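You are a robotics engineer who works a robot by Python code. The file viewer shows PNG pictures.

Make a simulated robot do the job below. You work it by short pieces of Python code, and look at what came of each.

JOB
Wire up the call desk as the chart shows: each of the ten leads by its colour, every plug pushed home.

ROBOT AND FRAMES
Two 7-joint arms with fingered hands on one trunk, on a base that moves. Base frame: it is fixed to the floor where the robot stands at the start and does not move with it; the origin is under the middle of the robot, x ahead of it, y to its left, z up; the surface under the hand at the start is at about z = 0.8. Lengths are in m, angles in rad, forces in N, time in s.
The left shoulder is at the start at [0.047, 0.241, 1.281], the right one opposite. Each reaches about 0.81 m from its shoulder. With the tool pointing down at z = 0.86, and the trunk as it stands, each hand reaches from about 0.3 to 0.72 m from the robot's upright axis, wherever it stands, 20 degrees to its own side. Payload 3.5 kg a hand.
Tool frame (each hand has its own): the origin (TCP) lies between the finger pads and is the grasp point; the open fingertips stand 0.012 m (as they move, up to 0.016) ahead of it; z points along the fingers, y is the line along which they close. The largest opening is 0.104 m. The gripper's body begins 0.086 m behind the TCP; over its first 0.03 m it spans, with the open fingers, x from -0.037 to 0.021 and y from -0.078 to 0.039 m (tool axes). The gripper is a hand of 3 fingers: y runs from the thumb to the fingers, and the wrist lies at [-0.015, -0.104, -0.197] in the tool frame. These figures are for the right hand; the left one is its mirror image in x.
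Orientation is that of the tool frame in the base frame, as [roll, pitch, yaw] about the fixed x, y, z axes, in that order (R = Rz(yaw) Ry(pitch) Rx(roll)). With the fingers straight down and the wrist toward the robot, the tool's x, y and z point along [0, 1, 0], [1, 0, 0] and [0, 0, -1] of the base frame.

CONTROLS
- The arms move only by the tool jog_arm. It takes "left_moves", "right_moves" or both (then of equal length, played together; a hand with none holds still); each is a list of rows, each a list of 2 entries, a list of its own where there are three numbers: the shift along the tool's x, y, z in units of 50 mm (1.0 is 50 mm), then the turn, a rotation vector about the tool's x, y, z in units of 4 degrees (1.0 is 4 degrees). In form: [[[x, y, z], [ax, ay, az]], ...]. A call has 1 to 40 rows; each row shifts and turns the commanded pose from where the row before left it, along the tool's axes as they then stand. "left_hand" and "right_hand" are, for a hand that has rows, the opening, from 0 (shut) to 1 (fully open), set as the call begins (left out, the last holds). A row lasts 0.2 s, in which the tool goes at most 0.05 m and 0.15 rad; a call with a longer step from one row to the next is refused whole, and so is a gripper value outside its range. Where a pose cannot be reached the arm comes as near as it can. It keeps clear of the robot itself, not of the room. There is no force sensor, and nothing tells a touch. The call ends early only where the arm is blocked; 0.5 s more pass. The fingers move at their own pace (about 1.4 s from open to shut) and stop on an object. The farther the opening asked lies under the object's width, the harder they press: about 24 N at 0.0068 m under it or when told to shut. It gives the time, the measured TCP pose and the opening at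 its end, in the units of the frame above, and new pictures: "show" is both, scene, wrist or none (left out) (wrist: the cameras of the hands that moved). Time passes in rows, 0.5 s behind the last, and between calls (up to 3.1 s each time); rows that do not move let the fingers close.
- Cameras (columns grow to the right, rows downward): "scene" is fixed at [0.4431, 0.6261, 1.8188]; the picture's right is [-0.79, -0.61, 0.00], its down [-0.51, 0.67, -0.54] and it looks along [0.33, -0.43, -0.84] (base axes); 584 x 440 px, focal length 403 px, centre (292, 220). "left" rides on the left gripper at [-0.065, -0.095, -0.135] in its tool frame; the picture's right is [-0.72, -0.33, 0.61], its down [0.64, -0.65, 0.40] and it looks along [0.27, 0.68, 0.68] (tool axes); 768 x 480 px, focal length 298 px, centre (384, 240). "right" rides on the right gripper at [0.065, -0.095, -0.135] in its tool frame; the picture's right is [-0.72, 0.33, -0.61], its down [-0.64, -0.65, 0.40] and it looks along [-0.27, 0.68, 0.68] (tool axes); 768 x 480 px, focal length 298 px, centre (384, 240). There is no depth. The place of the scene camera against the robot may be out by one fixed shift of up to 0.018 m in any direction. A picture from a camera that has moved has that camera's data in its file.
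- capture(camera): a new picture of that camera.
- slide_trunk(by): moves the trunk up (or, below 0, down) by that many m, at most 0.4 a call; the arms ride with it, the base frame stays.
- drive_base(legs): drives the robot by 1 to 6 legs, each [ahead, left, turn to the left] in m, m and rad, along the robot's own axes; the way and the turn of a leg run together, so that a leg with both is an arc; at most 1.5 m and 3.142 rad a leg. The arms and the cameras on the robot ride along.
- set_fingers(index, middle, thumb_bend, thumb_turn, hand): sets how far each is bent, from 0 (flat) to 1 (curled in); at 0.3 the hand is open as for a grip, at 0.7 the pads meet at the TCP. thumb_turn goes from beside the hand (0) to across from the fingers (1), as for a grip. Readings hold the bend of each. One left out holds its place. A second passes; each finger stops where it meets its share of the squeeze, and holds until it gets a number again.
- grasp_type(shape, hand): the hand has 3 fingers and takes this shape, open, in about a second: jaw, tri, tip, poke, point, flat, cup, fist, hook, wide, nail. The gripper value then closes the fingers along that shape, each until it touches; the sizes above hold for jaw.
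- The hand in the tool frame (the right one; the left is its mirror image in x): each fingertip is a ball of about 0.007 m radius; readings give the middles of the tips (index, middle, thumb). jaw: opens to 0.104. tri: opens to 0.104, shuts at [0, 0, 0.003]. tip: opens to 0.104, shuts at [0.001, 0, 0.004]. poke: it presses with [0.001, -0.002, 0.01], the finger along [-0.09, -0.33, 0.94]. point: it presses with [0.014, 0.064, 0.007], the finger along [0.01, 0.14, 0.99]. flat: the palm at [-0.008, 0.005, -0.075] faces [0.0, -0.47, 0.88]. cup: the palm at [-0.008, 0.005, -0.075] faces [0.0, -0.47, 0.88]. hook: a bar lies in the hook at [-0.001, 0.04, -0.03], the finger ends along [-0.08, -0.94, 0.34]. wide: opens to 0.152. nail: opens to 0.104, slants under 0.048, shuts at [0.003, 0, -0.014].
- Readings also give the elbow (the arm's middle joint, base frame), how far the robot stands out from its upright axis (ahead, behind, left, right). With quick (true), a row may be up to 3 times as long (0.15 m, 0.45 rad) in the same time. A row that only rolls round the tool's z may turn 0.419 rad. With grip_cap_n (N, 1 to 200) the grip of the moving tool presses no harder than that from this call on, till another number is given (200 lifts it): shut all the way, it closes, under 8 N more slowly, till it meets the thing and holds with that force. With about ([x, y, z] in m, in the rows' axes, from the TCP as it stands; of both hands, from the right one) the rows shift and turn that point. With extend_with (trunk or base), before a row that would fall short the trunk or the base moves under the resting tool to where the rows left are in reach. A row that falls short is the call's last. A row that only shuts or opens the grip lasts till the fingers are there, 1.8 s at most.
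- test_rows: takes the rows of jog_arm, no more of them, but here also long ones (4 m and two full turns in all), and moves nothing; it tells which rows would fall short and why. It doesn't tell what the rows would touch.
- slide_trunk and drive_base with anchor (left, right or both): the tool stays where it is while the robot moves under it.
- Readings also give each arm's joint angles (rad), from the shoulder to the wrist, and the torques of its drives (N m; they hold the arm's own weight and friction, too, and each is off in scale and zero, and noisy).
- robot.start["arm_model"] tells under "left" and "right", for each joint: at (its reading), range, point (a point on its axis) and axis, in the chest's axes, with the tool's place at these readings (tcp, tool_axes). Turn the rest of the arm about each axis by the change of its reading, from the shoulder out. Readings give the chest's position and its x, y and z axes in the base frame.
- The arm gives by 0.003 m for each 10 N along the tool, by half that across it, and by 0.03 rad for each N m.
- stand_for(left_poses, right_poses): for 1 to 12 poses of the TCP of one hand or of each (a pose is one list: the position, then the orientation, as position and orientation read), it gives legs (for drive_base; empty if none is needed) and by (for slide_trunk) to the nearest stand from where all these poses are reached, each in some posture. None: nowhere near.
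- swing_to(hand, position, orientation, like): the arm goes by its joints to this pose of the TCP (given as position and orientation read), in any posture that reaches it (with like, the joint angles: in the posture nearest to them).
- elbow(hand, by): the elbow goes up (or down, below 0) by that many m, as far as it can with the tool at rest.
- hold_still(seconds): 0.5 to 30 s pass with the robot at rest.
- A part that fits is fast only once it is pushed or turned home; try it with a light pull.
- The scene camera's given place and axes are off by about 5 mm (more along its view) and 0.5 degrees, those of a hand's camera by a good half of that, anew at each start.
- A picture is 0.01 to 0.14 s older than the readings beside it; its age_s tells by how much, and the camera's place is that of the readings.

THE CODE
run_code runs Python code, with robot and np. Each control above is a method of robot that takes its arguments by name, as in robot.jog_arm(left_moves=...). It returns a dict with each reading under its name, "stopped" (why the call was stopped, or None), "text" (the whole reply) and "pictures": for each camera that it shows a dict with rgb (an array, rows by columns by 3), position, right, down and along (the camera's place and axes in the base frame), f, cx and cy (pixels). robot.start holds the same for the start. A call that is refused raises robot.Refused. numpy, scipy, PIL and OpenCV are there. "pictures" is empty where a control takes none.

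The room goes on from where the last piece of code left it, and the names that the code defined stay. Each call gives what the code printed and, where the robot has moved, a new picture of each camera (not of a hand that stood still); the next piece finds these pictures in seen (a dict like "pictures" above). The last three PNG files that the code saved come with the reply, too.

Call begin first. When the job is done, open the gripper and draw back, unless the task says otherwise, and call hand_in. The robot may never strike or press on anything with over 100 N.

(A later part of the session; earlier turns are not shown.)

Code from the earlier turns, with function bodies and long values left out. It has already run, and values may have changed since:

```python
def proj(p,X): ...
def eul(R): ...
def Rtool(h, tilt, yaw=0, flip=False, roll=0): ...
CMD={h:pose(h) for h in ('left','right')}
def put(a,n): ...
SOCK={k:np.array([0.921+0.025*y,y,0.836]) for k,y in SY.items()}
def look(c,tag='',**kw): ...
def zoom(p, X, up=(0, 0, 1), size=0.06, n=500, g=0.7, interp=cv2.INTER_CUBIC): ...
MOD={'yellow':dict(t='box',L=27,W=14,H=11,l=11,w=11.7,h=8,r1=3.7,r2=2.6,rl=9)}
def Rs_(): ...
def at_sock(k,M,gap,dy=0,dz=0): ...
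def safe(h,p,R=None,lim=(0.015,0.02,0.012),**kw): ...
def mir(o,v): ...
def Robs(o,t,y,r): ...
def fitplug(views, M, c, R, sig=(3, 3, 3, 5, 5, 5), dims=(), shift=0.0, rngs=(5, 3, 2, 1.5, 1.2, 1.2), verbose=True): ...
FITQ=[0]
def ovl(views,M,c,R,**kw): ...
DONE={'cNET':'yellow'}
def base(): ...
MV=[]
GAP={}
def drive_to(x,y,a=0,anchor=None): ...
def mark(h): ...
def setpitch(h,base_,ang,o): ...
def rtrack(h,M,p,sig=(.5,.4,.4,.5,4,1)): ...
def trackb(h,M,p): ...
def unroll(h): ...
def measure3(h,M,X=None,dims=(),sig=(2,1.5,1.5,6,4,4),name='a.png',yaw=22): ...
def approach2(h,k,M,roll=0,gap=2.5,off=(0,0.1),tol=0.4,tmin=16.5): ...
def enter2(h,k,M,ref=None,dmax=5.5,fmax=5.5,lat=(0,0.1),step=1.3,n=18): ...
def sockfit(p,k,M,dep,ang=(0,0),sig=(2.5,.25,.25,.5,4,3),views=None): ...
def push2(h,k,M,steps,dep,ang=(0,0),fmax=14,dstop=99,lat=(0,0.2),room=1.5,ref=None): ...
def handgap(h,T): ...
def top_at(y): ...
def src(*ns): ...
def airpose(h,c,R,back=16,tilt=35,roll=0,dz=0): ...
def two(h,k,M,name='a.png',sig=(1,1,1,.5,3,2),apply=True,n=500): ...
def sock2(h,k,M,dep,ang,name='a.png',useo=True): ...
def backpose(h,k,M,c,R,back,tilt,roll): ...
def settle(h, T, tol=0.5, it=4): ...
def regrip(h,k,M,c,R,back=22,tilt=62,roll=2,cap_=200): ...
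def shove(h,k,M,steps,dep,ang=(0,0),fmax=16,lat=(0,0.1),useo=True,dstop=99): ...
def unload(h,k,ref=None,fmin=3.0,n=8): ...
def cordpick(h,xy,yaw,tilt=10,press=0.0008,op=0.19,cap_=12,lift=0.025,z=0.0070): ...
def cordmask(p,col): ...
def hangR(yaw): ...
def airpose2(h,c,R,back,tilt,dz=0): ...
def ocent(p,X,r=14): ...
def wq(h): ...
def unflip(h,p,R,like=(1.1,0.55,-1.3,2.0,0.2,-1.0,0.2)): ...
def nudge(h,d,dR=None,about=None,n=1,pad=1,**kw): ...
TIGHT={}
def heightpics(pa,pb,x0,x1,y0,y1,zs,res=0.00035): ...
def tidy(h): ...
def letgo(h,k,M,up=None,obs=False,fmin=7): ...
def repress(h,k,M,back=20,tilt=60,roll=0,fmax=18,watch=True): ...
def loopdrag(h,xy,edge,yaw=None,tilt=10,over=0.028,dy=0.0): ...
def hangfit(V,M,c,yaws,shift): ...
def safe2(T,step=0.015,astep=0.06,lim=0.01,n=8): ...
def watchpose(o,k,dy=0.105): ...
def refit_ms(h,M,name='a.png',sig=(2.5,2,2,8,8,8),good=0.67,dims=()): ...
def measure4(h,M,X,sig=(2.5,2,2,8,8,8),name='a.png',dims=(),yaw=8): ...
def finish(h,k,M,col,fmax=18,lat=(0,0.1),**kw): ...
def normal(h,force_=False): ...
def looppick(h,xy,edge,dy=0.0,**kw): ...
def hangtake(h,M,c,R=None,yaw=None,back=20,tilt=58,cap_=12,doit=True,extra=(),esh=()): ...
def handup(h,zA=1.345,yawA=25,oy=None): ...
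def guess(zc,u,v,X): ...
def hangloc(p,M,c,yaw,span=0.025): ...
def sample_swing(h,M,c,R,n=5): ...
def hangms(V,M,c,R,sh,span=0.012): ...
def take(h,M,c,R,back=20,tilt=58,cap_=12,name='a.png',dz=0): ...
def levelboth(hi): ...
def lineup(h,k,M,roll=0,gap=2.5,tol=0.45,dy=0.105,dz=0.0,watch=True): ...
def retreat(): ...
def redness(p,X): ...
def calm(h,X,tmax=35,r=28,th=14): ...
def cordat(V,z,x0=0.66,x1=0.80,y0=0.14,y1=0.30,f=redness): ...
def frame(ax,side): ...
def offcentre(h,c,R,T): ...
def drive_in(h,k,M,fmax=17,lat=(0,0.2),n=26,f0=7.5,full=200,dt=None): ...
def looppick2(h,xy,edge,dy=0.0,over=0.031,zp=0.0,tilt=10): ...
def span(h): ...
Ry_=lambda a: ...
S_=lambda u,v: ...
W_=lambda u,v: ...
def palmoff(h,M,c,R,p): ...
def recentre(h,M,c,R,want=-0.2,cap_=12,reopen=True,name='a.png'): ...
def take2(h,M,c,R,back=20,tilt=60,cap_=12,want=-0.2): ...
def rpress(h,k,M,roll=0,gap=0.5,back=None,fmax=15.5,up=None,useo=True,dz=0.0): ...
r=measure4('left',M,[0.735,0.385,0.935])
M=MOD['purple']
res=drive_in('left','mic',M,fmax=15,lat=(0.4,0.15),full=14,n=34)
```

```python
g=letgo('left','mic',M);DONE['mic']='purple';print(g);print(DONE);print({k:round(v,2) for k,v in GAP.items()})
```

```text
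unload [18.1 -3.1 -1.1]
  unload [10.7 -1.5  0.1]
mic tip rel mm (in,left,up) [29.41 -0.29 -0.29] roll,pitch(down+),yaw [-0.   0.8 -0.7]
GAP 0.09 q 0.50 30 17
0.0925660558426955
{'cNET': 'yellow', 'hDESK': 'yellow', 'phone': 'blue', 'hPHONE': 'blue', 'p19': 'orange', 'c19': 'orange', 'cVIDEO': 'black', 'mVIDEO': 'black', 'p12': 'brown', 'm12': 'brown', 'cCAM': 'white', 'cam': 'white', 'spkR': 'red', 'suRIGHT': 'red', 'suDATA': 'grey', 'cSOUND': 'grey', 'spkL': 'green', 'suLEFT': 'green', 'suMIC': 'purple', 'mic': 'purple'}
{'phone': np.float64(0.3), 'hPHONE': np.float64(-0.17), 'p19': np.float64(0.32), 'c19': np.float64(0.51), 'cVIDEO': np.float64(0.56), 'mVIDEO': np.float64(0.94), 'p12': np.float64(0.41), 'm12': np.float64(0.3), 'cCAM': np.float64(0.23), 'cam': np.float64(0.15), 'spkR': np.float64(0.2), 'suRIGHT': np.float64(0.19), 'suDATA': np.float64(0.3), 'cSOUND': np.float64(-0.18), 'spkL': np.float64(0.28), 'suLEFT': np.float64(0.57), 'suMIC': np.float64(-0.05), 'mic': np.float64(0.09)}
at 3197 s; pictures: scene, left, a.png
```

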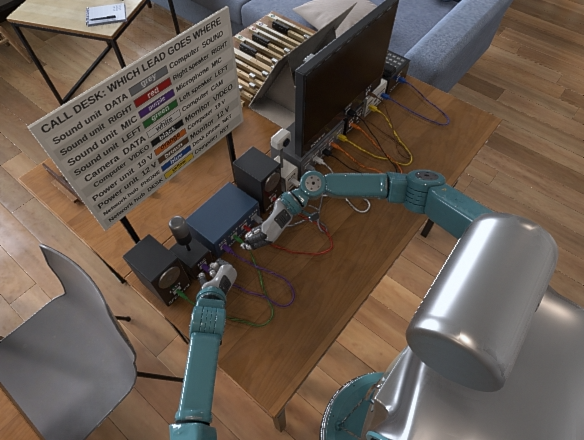

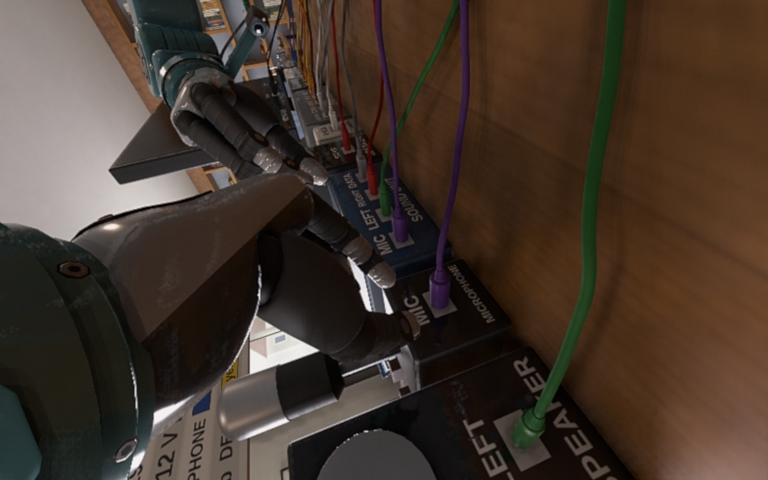

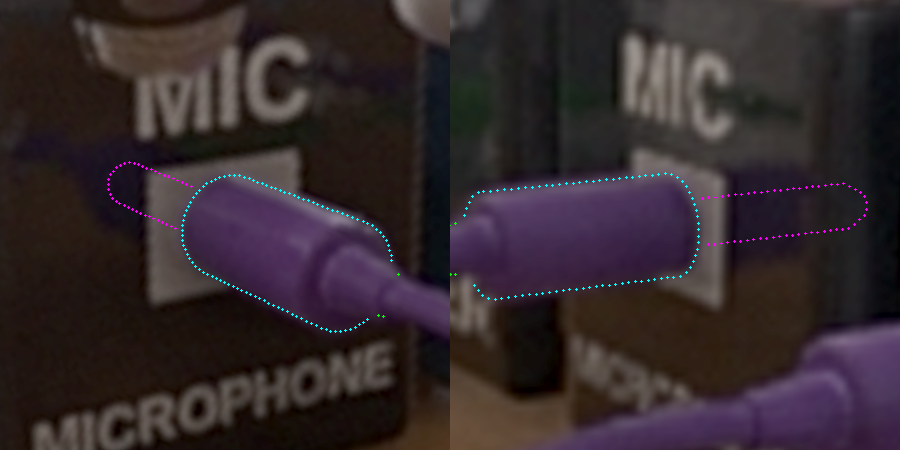

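```python
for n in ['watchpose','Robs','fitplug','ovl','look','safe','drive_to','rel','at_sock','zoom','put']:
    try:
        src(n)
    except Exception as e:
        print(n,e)
print(MOD)
print(CMD['left'][0],CMD['right'][0],base())
```

```text
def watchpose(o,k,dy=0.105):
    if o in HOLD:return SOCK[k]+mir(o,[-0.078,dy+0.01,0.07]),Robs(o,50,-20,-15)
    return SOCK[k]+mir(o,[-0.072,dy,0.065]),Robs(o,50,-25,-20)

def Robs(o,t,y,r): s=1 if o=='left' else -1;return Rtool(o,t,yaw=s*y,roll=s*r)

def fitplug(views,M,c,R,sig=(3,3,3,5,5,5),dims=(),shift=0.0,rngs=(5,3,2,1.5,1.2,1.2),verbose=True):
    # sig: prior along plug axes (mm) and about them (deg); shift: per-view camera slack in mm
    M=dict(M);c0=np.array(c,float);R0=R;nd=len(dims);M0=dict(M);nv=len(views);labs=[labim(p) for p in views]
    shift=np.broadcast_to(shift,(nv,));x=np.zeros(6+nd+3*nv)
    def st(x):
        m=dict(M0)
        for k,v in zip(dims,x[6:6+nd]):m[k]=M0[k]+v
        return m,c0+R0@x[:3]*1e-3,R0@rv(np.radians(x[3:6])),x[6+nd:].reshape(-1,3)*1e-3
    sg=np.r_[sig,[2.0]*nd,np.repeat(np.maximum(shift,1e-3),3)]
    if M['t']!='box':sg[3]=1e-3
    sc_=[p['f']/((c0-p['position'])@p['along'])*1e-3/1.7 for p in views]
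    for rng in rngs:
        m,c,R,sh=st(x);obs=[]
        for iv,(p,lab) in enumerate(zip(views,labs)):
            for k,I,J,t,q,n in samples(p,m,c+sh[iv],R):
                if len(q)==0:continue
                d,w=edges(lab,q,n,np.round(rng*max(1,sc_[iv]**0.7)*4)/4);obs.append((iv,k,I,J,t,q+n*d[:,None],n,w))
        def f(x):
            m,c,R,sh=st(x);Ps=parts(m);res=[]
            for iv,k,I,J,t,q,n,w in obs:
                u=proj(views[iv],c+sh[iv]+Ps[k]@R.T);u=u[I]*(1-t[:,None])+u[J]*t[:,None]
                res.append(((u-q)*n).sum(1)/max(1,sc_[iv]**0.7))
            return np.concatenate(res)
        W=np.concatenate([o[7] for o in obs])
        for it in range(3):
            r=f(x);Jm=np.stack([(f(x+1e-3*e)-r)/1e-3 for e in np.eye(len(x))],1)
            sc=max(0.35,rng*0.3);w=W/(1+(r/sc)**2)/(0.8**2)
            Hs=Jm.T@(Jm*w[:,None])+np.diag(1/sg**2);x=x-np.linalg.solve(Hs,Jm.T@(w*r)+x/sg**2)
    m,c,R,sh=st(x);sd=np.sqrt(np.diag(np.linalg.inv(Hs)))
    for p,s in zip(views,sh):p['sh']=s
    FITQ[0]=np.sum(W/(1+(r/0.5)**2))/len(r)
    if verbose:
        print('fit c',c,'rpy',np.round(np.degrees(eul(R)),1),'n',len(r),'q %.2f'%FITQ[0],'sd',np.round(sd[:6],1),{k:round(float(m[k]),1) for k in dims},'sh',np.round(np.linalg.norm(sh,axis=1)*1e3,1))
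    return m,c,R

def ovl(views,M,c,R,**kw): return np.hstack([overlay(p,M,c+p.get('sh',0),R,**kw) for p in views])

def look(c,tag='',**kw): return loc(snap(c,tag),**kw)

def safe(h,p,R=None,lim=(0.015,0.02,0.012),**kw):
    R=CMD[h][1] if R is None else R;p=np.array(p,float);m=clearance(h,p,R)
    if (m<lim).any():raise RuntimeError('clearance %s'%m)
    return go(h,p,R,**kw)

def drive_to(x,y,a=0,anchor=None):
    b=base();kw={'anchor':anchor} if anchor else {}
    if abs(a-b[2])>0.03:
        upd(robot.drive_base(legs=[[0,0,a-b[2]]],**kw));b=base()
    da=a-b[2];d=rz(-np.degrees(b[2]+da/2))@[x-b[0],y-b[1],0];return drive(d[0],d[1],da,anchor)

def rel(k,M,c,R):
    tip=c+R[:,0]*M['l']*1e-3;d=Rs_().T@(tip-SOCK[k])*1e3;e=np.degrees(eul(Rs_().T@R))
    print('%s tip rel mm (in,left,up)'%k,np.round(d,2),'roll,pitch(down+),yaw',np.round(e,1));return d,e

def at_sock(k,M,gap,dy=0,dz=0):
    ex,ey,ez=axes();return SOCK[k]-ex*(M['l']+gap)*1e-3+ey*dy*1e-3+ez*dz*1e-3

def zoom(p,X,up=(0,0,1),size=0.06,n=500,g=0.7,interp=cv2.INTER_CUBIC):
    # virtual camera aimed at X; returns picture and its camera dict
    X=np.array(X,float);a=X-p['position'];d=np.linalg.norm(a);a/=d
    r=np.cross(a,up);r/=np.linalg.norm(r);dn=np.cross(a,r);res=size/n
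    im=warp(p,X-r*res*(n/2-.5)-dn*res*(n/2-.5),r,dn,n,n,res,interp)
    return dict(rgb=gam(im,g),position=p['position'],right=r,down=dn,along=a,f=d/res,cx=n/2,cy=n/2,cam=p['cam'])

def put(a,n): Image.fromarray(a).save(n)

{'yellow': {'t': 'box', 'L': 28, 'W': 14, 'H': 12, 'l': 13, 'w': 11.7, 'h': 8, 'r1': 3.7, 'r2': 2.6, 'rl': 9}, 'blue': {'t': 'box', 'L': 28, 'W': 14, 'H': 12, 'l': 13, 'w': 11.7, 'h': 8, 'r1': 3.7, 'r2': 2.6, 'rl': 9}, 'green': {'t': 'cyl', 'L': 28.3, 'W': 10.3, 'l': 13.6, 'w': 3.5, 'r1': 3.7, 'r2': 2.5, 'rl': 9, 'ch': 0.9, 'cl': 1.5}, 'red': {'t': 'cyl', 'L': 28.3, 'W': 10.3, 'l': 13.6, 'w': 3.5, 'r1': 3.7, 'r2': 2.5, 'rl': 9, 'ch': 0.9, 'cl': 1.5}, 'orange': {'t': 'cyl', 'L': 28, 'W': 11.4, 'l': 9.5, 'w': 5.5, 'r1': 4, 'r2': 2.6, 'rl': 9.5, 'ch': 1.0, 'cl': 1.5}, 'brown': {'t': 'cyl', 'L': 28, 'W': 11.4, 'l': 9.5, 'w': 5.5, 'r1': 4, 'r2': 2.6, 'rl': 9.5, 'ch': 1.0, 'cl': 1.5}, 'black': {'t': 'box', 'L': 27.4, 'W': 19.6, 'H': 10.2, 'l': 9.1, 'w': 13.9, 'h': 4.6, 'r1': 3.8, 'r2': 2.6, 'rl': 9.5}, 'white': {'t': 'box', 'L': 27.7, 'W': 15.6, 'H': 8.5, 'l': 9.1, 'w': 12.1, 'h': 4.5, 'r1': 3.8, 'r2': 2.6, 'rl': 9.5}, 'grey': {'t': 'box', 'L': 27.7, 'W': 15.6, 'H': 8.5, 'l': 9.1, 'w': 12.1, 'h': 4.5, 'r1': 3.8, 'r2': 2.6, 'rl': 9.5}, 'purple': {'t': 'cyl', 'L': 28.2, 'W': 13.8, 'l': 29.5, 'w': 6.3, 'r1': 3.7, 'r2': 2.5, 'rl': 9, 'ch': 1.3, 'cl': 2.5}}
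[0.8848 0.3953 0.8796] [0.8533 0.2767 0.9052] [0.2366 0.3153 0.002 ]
at 3197 s; pictures: none, as the robot has not moved
```

```python
FIN={}
def chk(ks,views,name='a.png',n=330,size=0.06):
    ims=[]
    for k in ks:
        M_=MOD[DONE[k]];vs=[]
        for p in views:
            u=proj(p,SOCK[k][None])[0]
            if 25<u[0]<743 and 25<u[1]<455 and (SOCK[k]-p['position'])@p['along']>0.03:vs.append(dict(p))
        if not vs:print(k,'not seen');continue
        m,c,R=fitplug(vs,M_,at_sock(k,M_,-M_['l']+0.6),Rs_(),sig=(2,.4,.4,1.5,1.5,1.5),verbose=False)
        d=Rs_().T@(c+R[:,0]*M_['l']*1e-3-SOCK[k])*1e3;g=M_['l']-d[0]
        print(k,DONE[k],'gap %.2f'%g,'lat',np.round(d[1:],1),np.round(np.degrees(eul(Rs_().T@R)),1),'q %.2f'%FITQ[0],[(p['cam'],p['nk'],round(float(np.linalg.norm(p['position']-SOCK[k])),3)) for p in vs])
        FIN.setdefault(k,[]).append((round(g,2),round(FITQ[0],2)))
        im=ovl(vs,M_,c,R,n=n,X=c,size=size)
        if im.shape[1]<n*len(views):im=np.hstack([im,np.zeros((n,n*len(views)-im.shape[1],3),im.dtype)])
        ims.append(im)
    if ims:
        if len(ims)%2:ims.append(np.zeros_like(ims[0]))
        put(np.vstack([np.hstack(ims[i:i+2]) for i in range(0,len(ims),2)]),name)
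def both():
    p=look('left');po=look('right');po['other']=p['tool'];p['other']=po['tool'];return [p,po]
V=both();chk(['spkL','mic','suMIC','suLEFT','suRIGHT','suDATA'],V)
```

```text
spkL green gap 0.04 lat [-0.2 -0.2] [-0.   0.4 -0.6] q 0.51 [('left', 30, 0.2), ('right', 17, 0.397)]
mic purple gap 0.09 lat [-0.3 -0.4] [-0.   0.9 -0.9] q 0.49 [('left', 30, 0.232), ('right', 17, 0.315)]
suMIC purple gap 0.06 lat [ 0.  -0.2] [0.  0.4 0.3] q 0.42 [('left', 30, 0.28), ('right', 17, 0.253)]
suLEFT green gap 0.40 lat [ 0.3 -0.1] [0.  0.3 0.5] q 0.60 [('left', 30, 0.311), ('right', 17, 0.223)]
suRIGHT red gap 0.18 lat [ 0.  -0.2] [0.  0.7 0.1] q 0.65 [('left', 30, 0.345)]
suDATA grey gap 0.89 lat [-0.   0.1] [-0.1  0.6  0.2] q 0.55 [('left', 30, 0.38)]
at 3197 s; pictures: a.png
```

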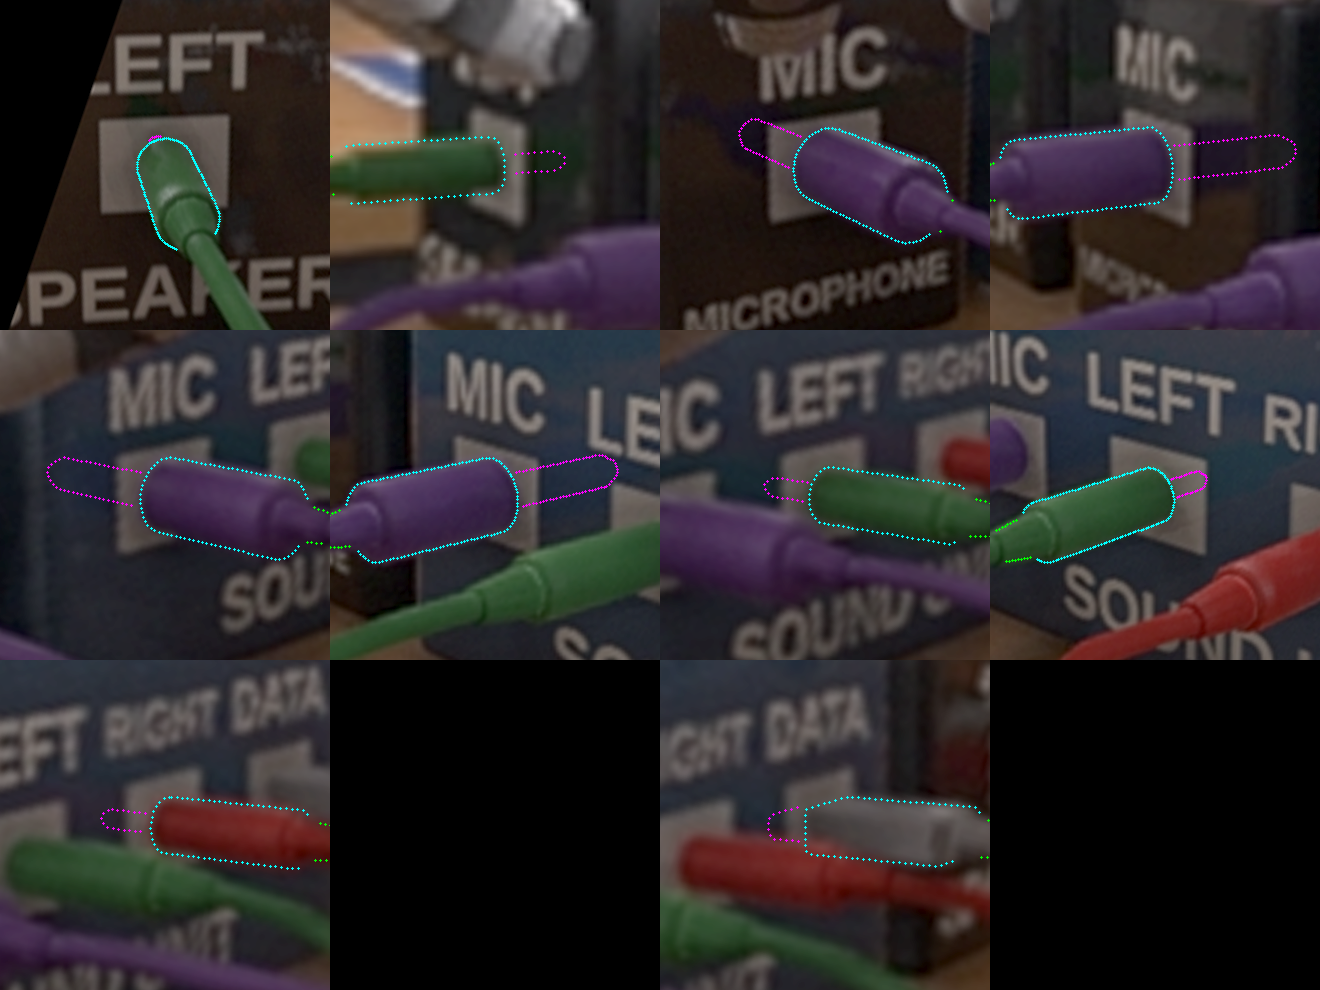

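```python
safe('left',CMD['left'][0]+[-0.03,0.0,0.03],lim=(0.002,0.008,0.004),step=0.015)
retreat();print(base(),CMD['left'][0],CMD['right'][0])
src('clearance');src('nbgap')
```

```text
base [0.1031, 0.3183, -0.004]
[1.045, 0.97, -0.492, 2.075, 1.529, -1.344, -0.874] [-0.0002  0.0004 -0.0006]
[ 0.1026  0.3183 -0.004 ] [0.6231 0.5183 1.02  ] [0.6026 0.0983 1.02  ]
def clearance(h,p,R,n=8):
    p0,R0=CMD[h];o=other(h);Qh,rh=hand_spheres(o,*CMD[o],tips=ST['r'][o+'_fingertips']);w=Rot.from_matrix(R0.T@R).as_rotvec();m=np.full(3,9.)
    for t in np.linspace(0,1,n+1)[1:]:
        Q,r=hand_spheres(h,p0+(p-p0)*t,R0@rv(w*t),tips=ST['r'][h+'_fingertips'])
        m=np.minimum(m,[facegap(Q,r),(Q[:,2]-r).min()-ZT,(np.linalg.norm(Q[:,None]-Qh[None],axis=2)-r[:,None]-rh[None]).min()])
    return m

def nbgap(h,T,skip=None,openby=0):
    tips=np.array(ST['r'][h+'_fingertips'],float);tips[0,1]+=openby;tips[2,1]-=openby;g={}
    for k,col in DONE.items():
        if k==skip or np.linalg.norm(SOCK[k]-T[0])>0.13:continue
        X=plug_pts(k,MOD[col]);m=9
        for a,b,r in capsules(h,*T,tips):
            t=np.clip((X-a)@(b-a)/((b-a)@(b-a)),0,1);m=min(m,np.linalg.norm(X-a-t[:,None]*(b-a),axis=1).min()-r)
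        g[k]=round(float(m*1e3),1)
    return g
at 3208 s; pictures: scene, right, left
```

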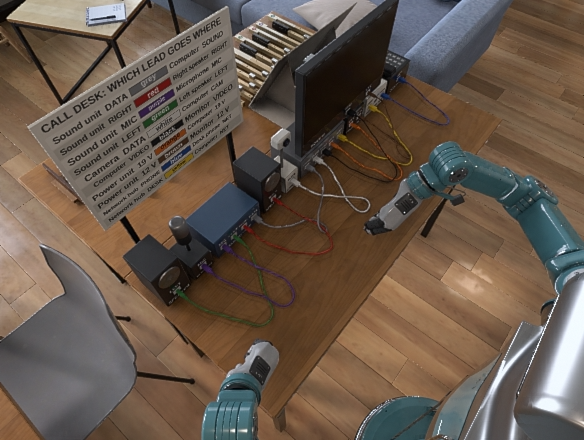

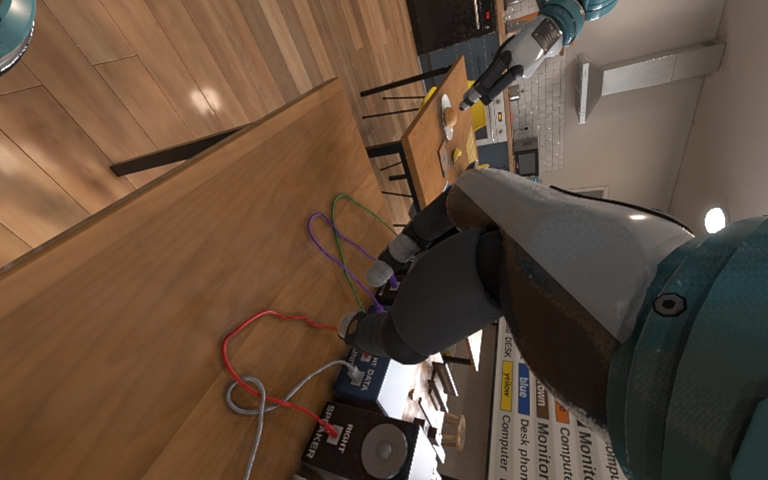

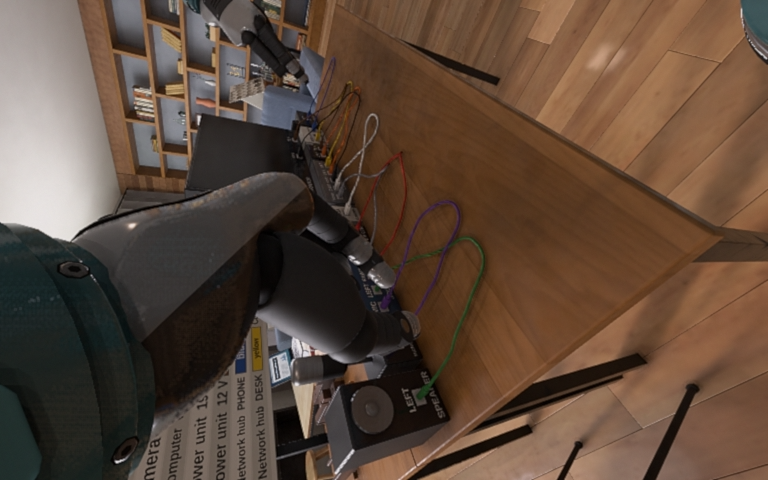

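```python
drive_to(0.10,0.09);drive_to(0.23,0.09)
def obsboth(y,dy=0.105,z=0.925,dx=-0.085):
    X=np.array([0.918+0.0193*y,y,z])
    for o in('left','right'):
        P=X+mir(o,[dx,dy,0]);R=Robs(o,50,-25,-20)
        if CMD[o][0][2]>0.96 or np.linalg.norm(CMD[o][0]-P)>0.06:safe(o,P+[-0.03,0,0.05],R,lim=(0.012,0.018,0.008),step=0.025)
        safe(o,P,R,lim=(0.012,0.018,0.008),step=0.015)
    return both()
V=obsboth(0.09,dy=0.12)
chk(['suRIGHT','suDATA','spkR','cam'],V)
```

```text
base [0.0998, 0.0918, 0.007]
base [0.2335, 0.0849, -0.001]
suRIGHT red gap 0.25 lat [ 0.  -0.2] [-0.   0.9 -0.9] q 0.53 [('left', 16, 0.251), ('right', 12, 0.454)]
suDATA grey gap 0.86 lat [-0.   0.1] [-0.1  0.5 -0.7] q 0.47 [('left', 16, 0.277), ('right', 12, 0.416)]
spkR red gap 0.34 lat [-0.2  0.3] [ 0.  -0.2 -0.4] q 0.56 [('left', 16, 0.341), ('right', 12, 0.342)]
cam white gap 0.43 lat [-0.1  0.3] [ 1.3 -0.   0.1] q 0.63 [('left', 16, 0.416), ('right', 12, 0.274)]
at 3219 s; pictures: scene, right, left, a.png
```

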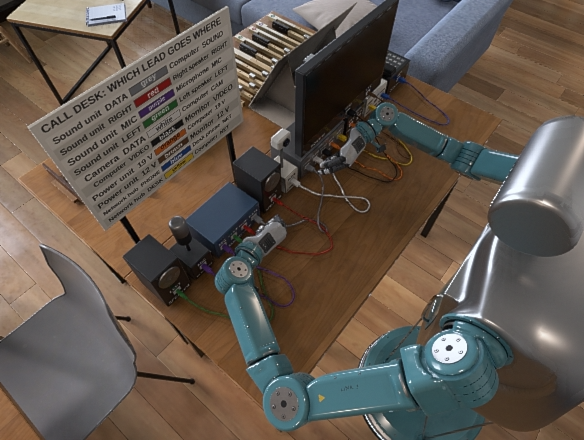

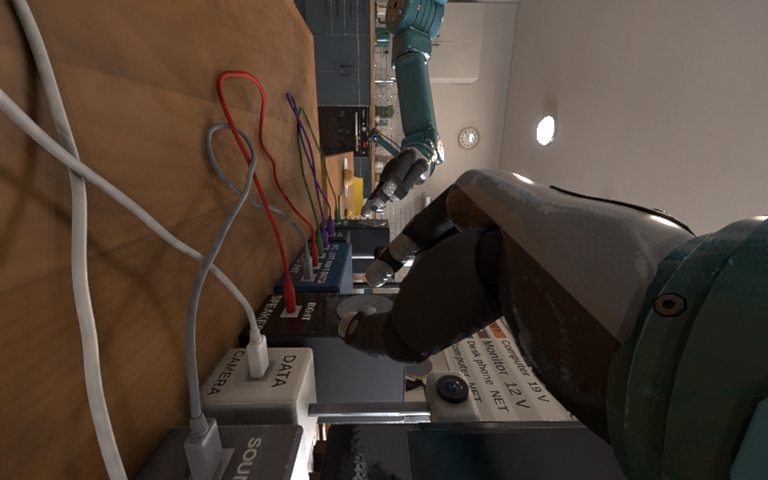

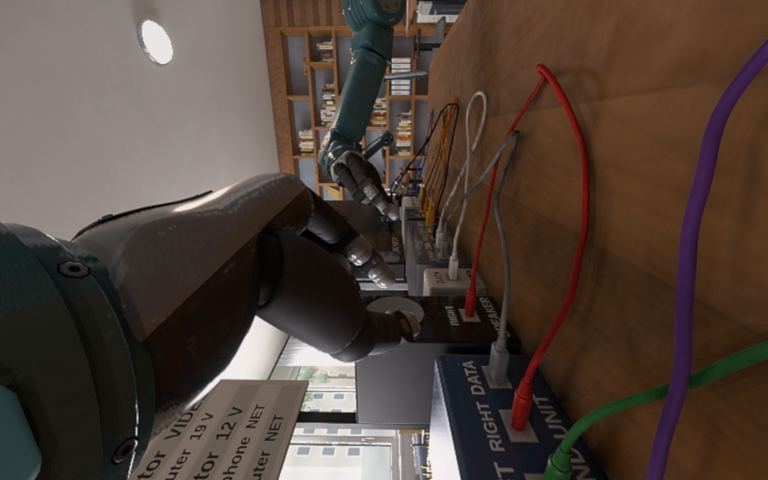

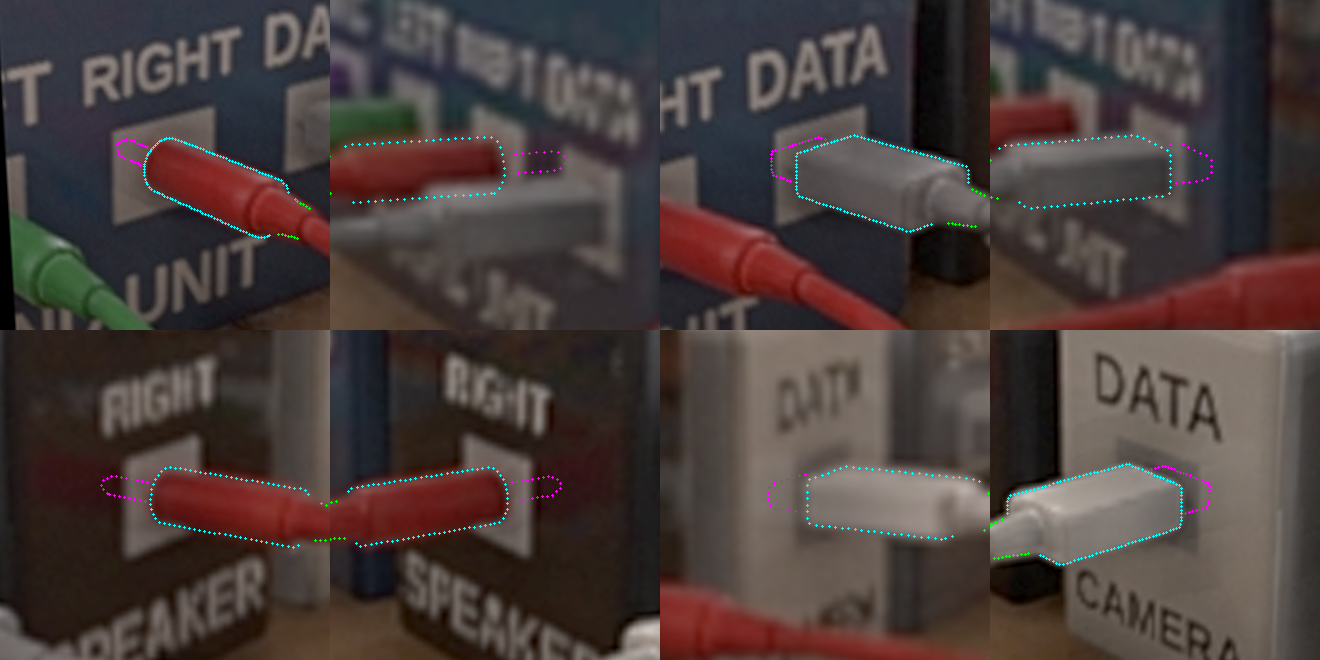

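```python
safe('left',CMD['left'][0]+[0,0.045,0.0],lim=(0.012,0.018,0.008),step=0.015)
safe('right',CMD['right'][0]+[-0.02,0.0,0.03],lim=(0.012,0.018,0.008),step=0.015)
safe('right',SOCK['suDATA']+[-0.09,-0.06,0.11],Robs('right',55,-25,-20),lim=(0.012,0.018,0.008),step=0.015)
safe('right',SOCK['suDATA']+[-0.065,-0.035,0.085],Robs('right',55,-25,-20),lim=(0.012,0.018,0.008),step=0.015)
V=both();chk(['suDATA'],V,n=500,size=0.05)
put(np.hstack([zoom(p,SOCK['suDATA']+[-0.012,0,0],size=0.05,n=600)['rgb'] for p in V]),'b.png')
```

```text
suDATA grey gap 0.16 lat [-0.   0.3] [ 0.8 -0.3  0.4] q 0.43 [('left', 18, 0.309), ('right', 19, 0.259)]
at 3225 s; pictures: scene, right, left, a.png, b.png
```

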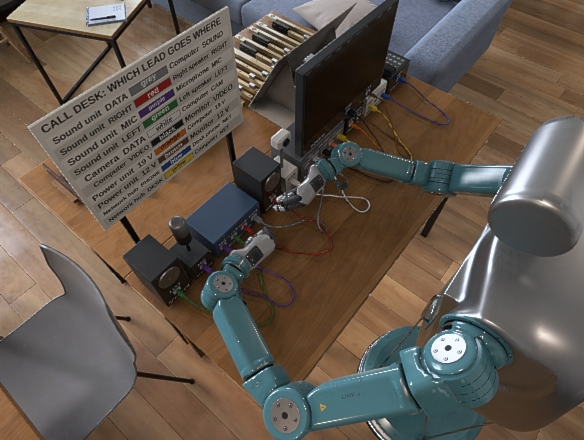

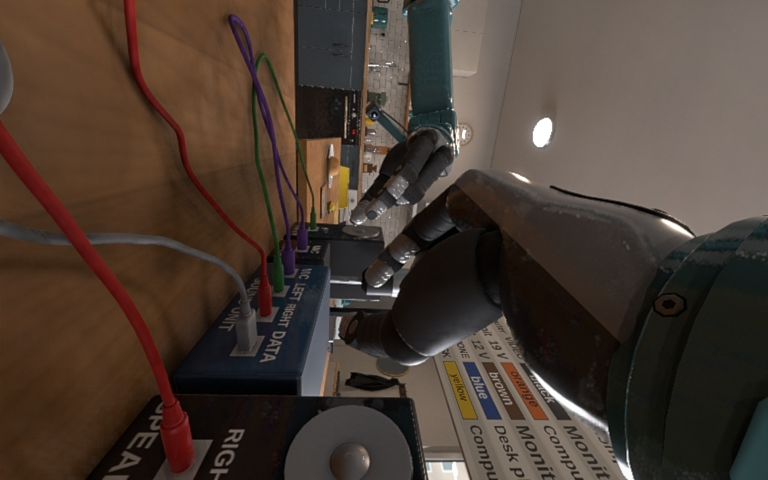

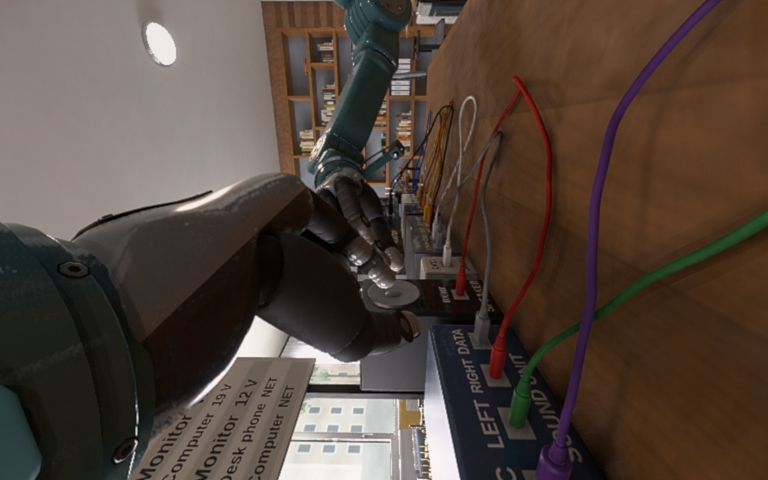

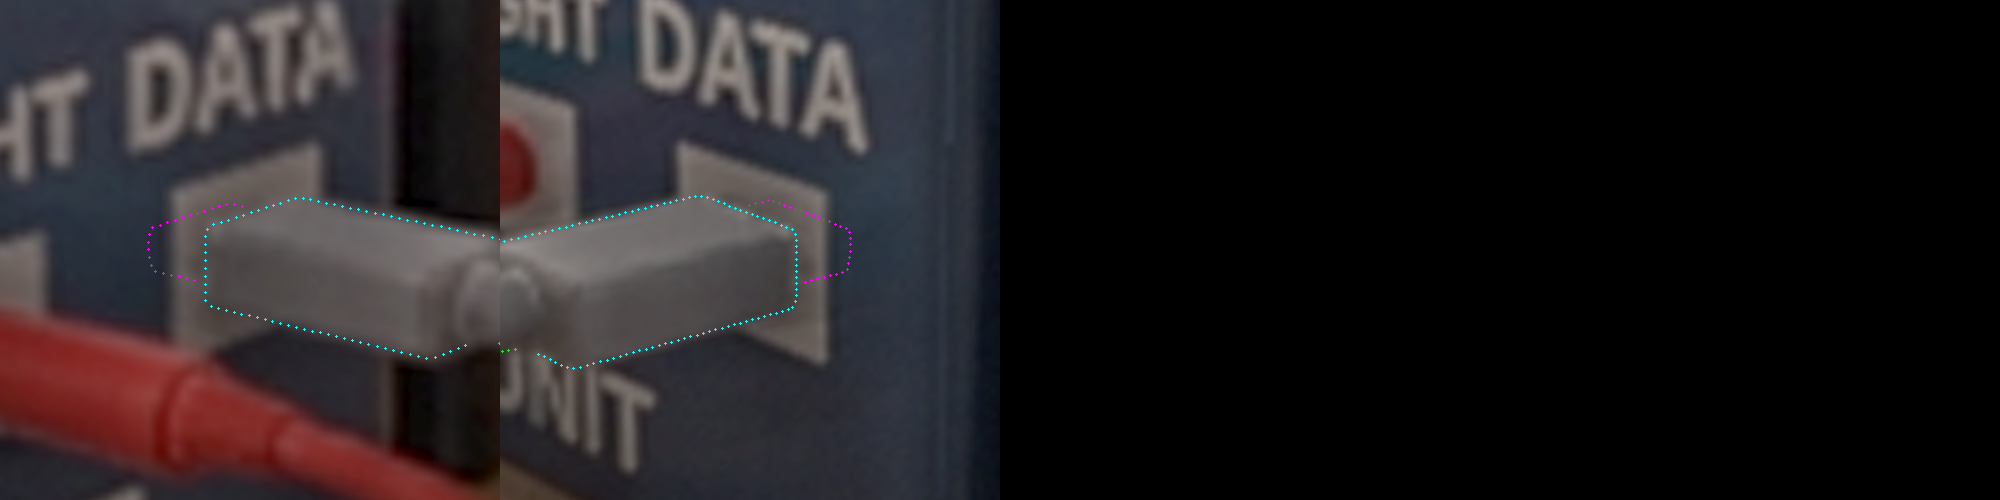

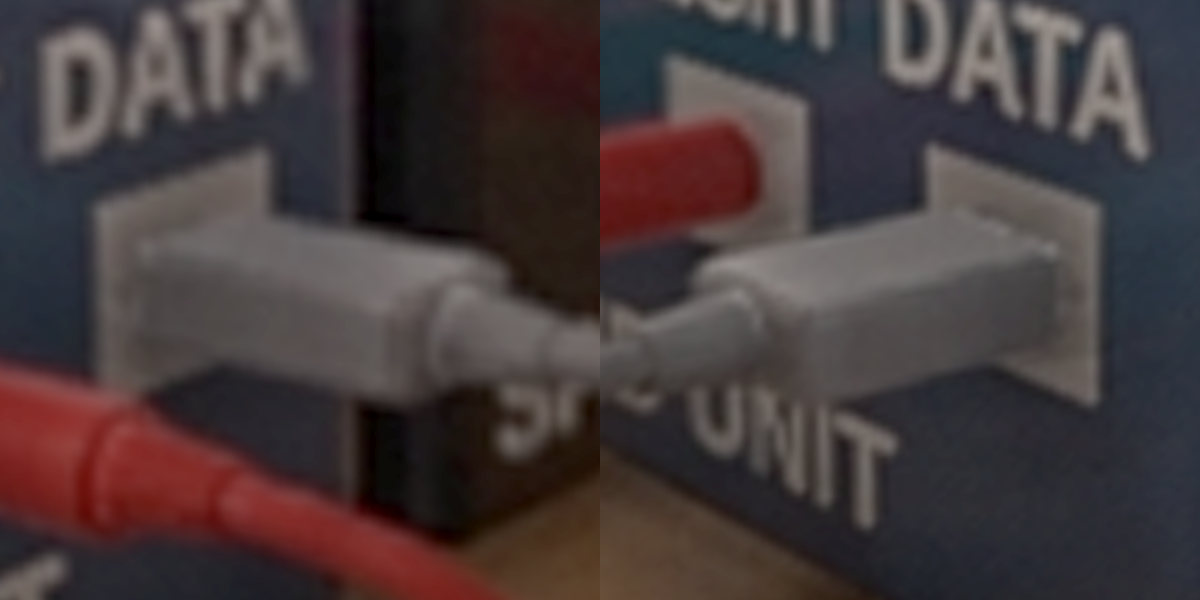

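```python
retreat();drive_to(0.10,-0.17);drive_to(0.23,-0.17)
def obs1(o,y,z=0.93,dx=-0.075,t=55):
    P=np.array([0.918+0.0193*y+dx,y,z]);R=Robs(o,t,-25,-20)
    if CMD[o][0][2]>0.98 or np.linalg.norm(CMD[o][0]-P)>0.12:safe(o,P+[-0.03,0,0.05],R,lim=(0.012,0.018,0.008),step=0.025)
    safe(o,P,R,lim=(0.012,0.018,0.008),step=0.015);return look(o)
p1=obs1('left',-0.05);chk(['cSOUND','cCAM','cVIDEO','c19'],[p1],n=450,size=0.055,name='a.png')
p2=obs1('left',-0.14);chk(['cVIDEO','c19','cNET','mVIDEO','p19','p12'],[p2],n=450,size=0.055,name='b.png')
```

```text
base [0.0975, 0.0906, -0.001]
[1.047, 0.983, -0.494, 2.07, 1.538, -1.342, -0.885] [0.0008 0.0002 0.0001]
base [0.1062, -0.1771, -0.009]
base [0.2226, -0.1675, 0.005]
cSOUND grey gap 0.40 lat [-0.1  0. ] [-0.3  0.1 -0.6] q 0.41 [('left', 19, 0.259)]
cCAM white gap 0.01 lat [-0.   0.1] [-1.8  0.  -0.3] q 0.64 [('left', 19, 0.29)]
cVIDEO black gap 0.79 lat [-0.1  0.2] [ 0.8 -0.2 -0.2] q 0.54 [('left', 19, 0.323)]
c19 orange gap 0.84 lat [-0. -0.] [ 0.  -1.6 -0.5] q 0.59 [('left', 19, 0.359)]
cVIDEO black gap 0.70 lat [-0.2  0. ] [ 0.5  0.6 -0.5] q 0.35 [('left', 24, 0.256)]
c19 orange gap 0.34 lat [ 0.1 -0.1] [ 0.  -1.3 -0.8] q 0.71 [('left', 24, 0.287)]
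cNET yellow gap 0.57 lat [0.1 0.2] [-1.7  0.   0.3] q 0.52 [('left', 24, 0.32)]
mVIDEO black gap 0.55 lat [ 0. -0.] [ 0.8 -0.1  0.1] q 0.65 [('left', 24, 0.341)]
p19 orange gap 0.56 lat [-0. -0.] [ 0.  -0.1 -0.2] q 0.64 [('left', 24, 0.38)]
p12 brown gap 0.76 lat [ 0.  -0.1] [0.  1.8 0.4] q 0.62 [('left', 24, 0.421)]
at 3245 s; pictures: scene, right, left, a.png, b.png
```

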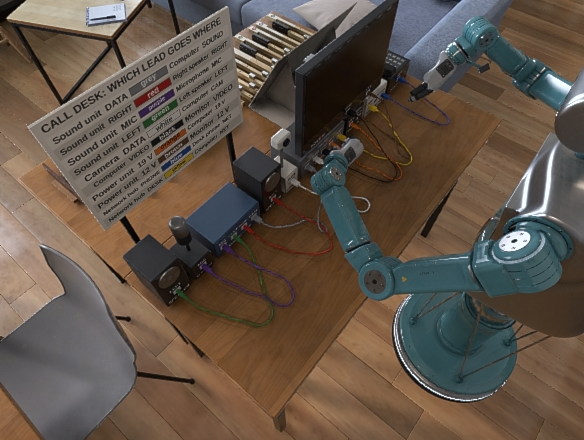

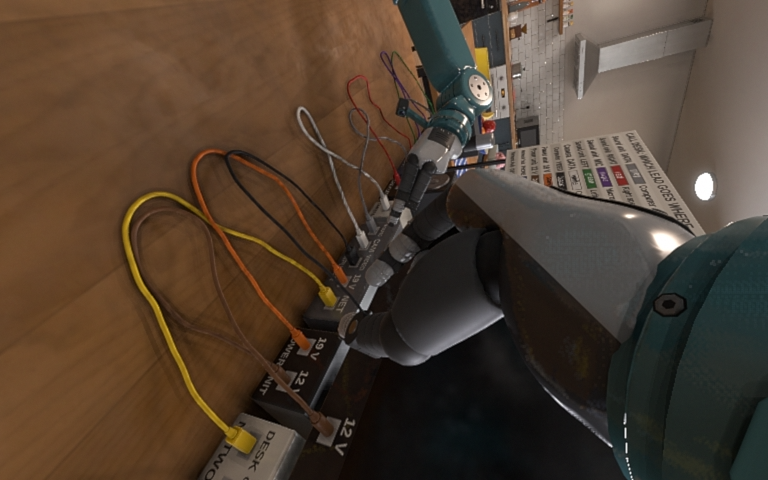

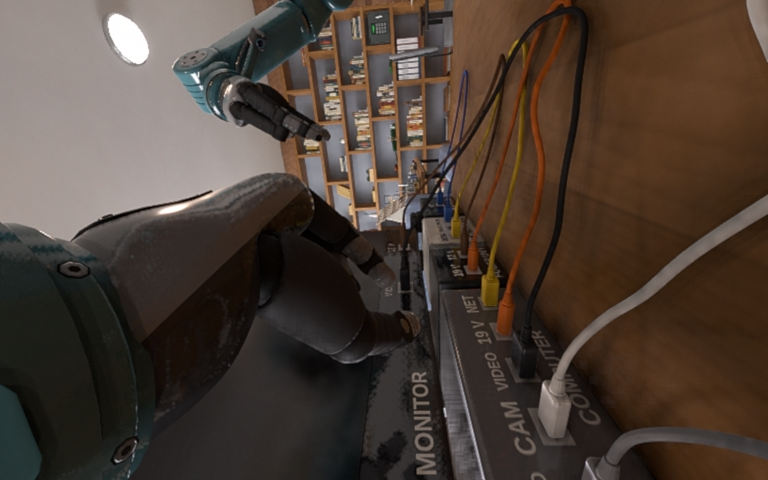

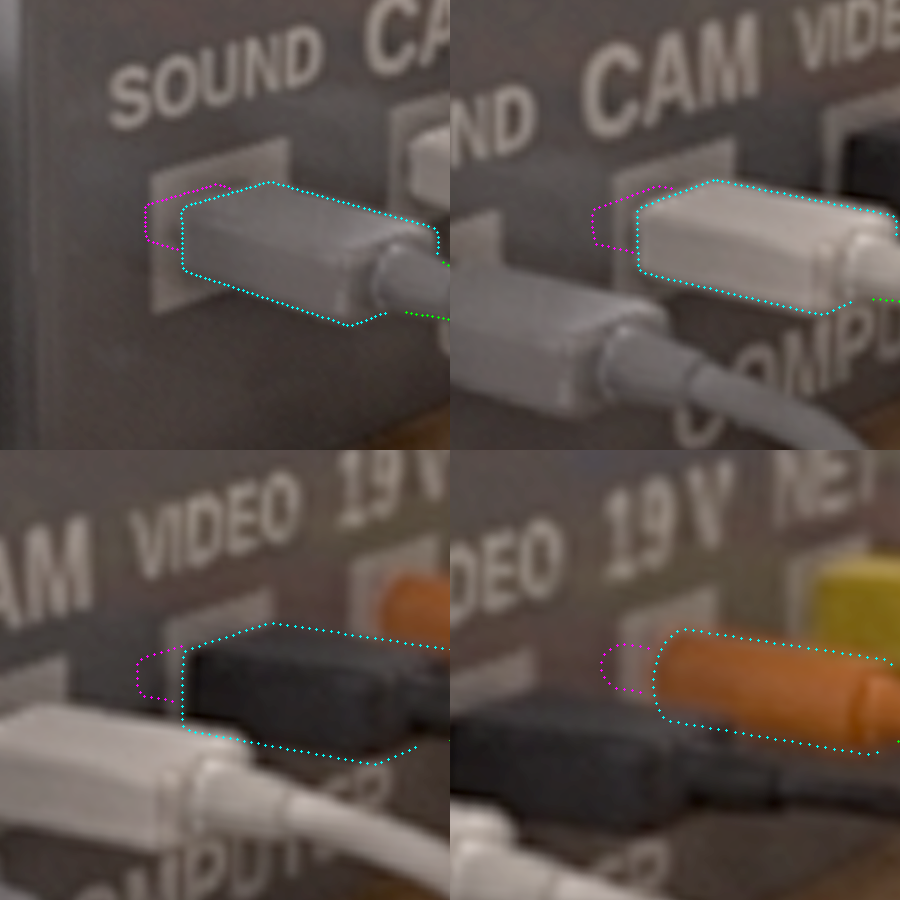

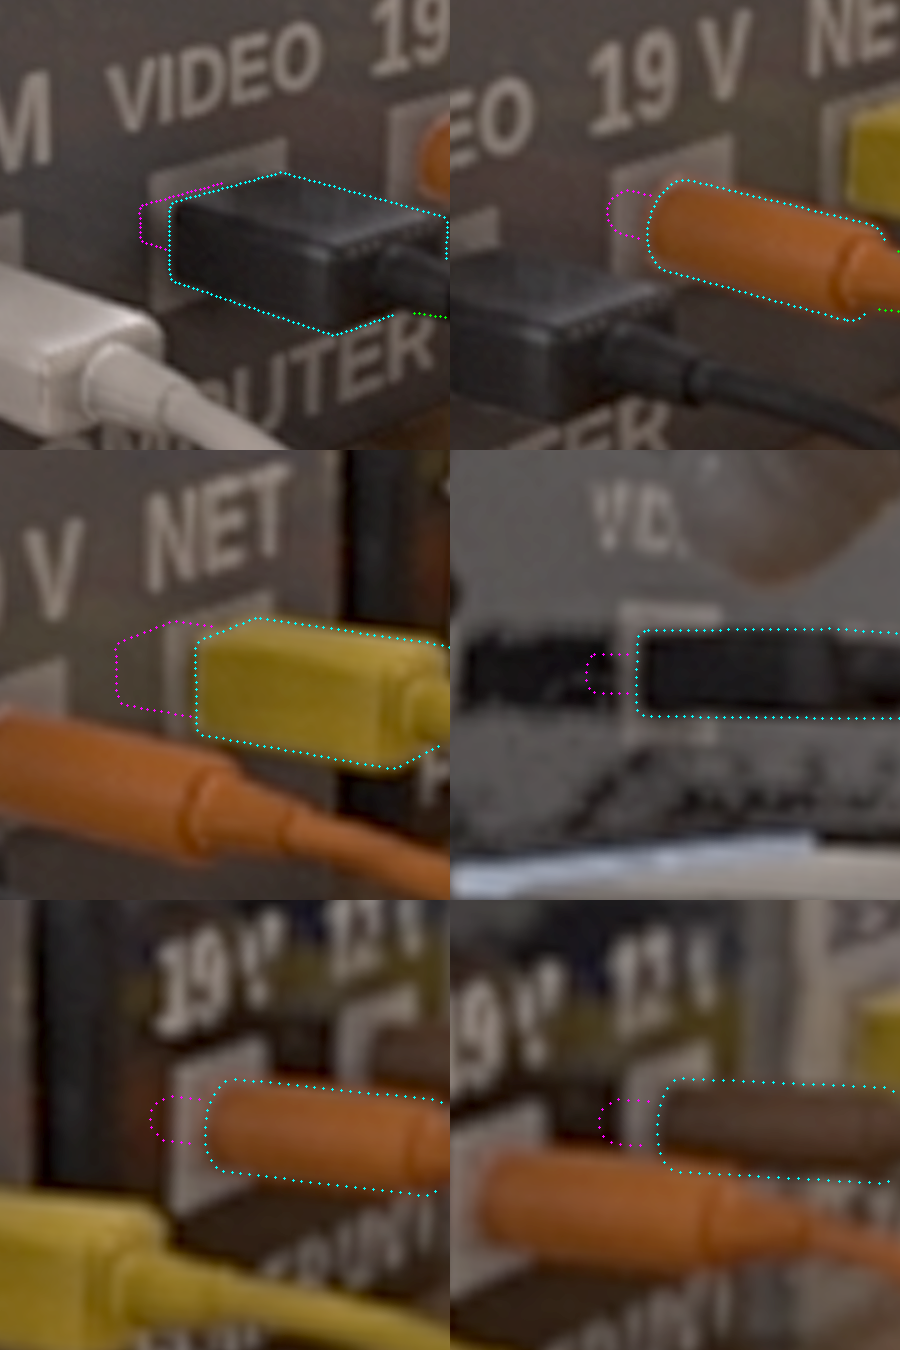

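```python
safe('left',CMD['left'][0]+[-0.05,0.02,0.05],lim=(0.012,0.018,0.008),step=0.02)
b=base();safe('left',[b[0]+0.52,b[1]+0.20,1.02],Rtool('left',30),step=0.025)
drive_to(0.10,b[1]);drive_to(0.10,-0.45);drive_to(0.22,-0.45)
p1=obs1('right',-0.62,dx=-0.085);chk(['phone','hPHONE'],[p1],n=450,size=0.055,name='a.png')
p2=obs1('right',-0.47,dx=-0.085);chk(['hPHONE','hDESK','p12','m12','p19','mVIDEO'],[p2],n=450,size=0.055,name='b.png')
```

```text
base [0.1038, -0.1634, 0.002]
base [0.0963, -0.4503, -0.013]
base [0.2191, -0.4478, 0.007]
phone blue gap 0.31 lat [0.4 0. ] [1.6 0.6 1.6] q 0.63 [('right', 9, 0.245)]
hPHONE blue gap -0.52 lat [-0.   0.1] [ 1.   0.  -0.1] q 0.63 [('right', 9, 0.329)]
hPHONE not seen
hDESK yellow gap 0.47 lat [0.1 0.4] [ 1.5 -0.7  0.4] q 0.54 [('right', 22, 0.278)]
p12 brown gap 0.17 lat [ 0.  -0.1] [-0.   1.4 -0.1] q 0.49 [('right', 22, 0.33)]
m12 brown gap 0.29 lat [-0.  0.] [-0.  -0.9  0.1] q 0.43 [('right', 22, 0.291)]
p19 orange gap 0.31 lat [0.  0.1] [-0.  -0.3  0.2] q 0.65 [('right', 22, 0.368)]
mVIDEO black gap 0.63 lat [0.  0.2] [-0.5 -1.2 -0.1] q 0.47 [('right', 22, 0.39)]
at 3260 s; pictures: scene, right, left, a.png, b.png
```

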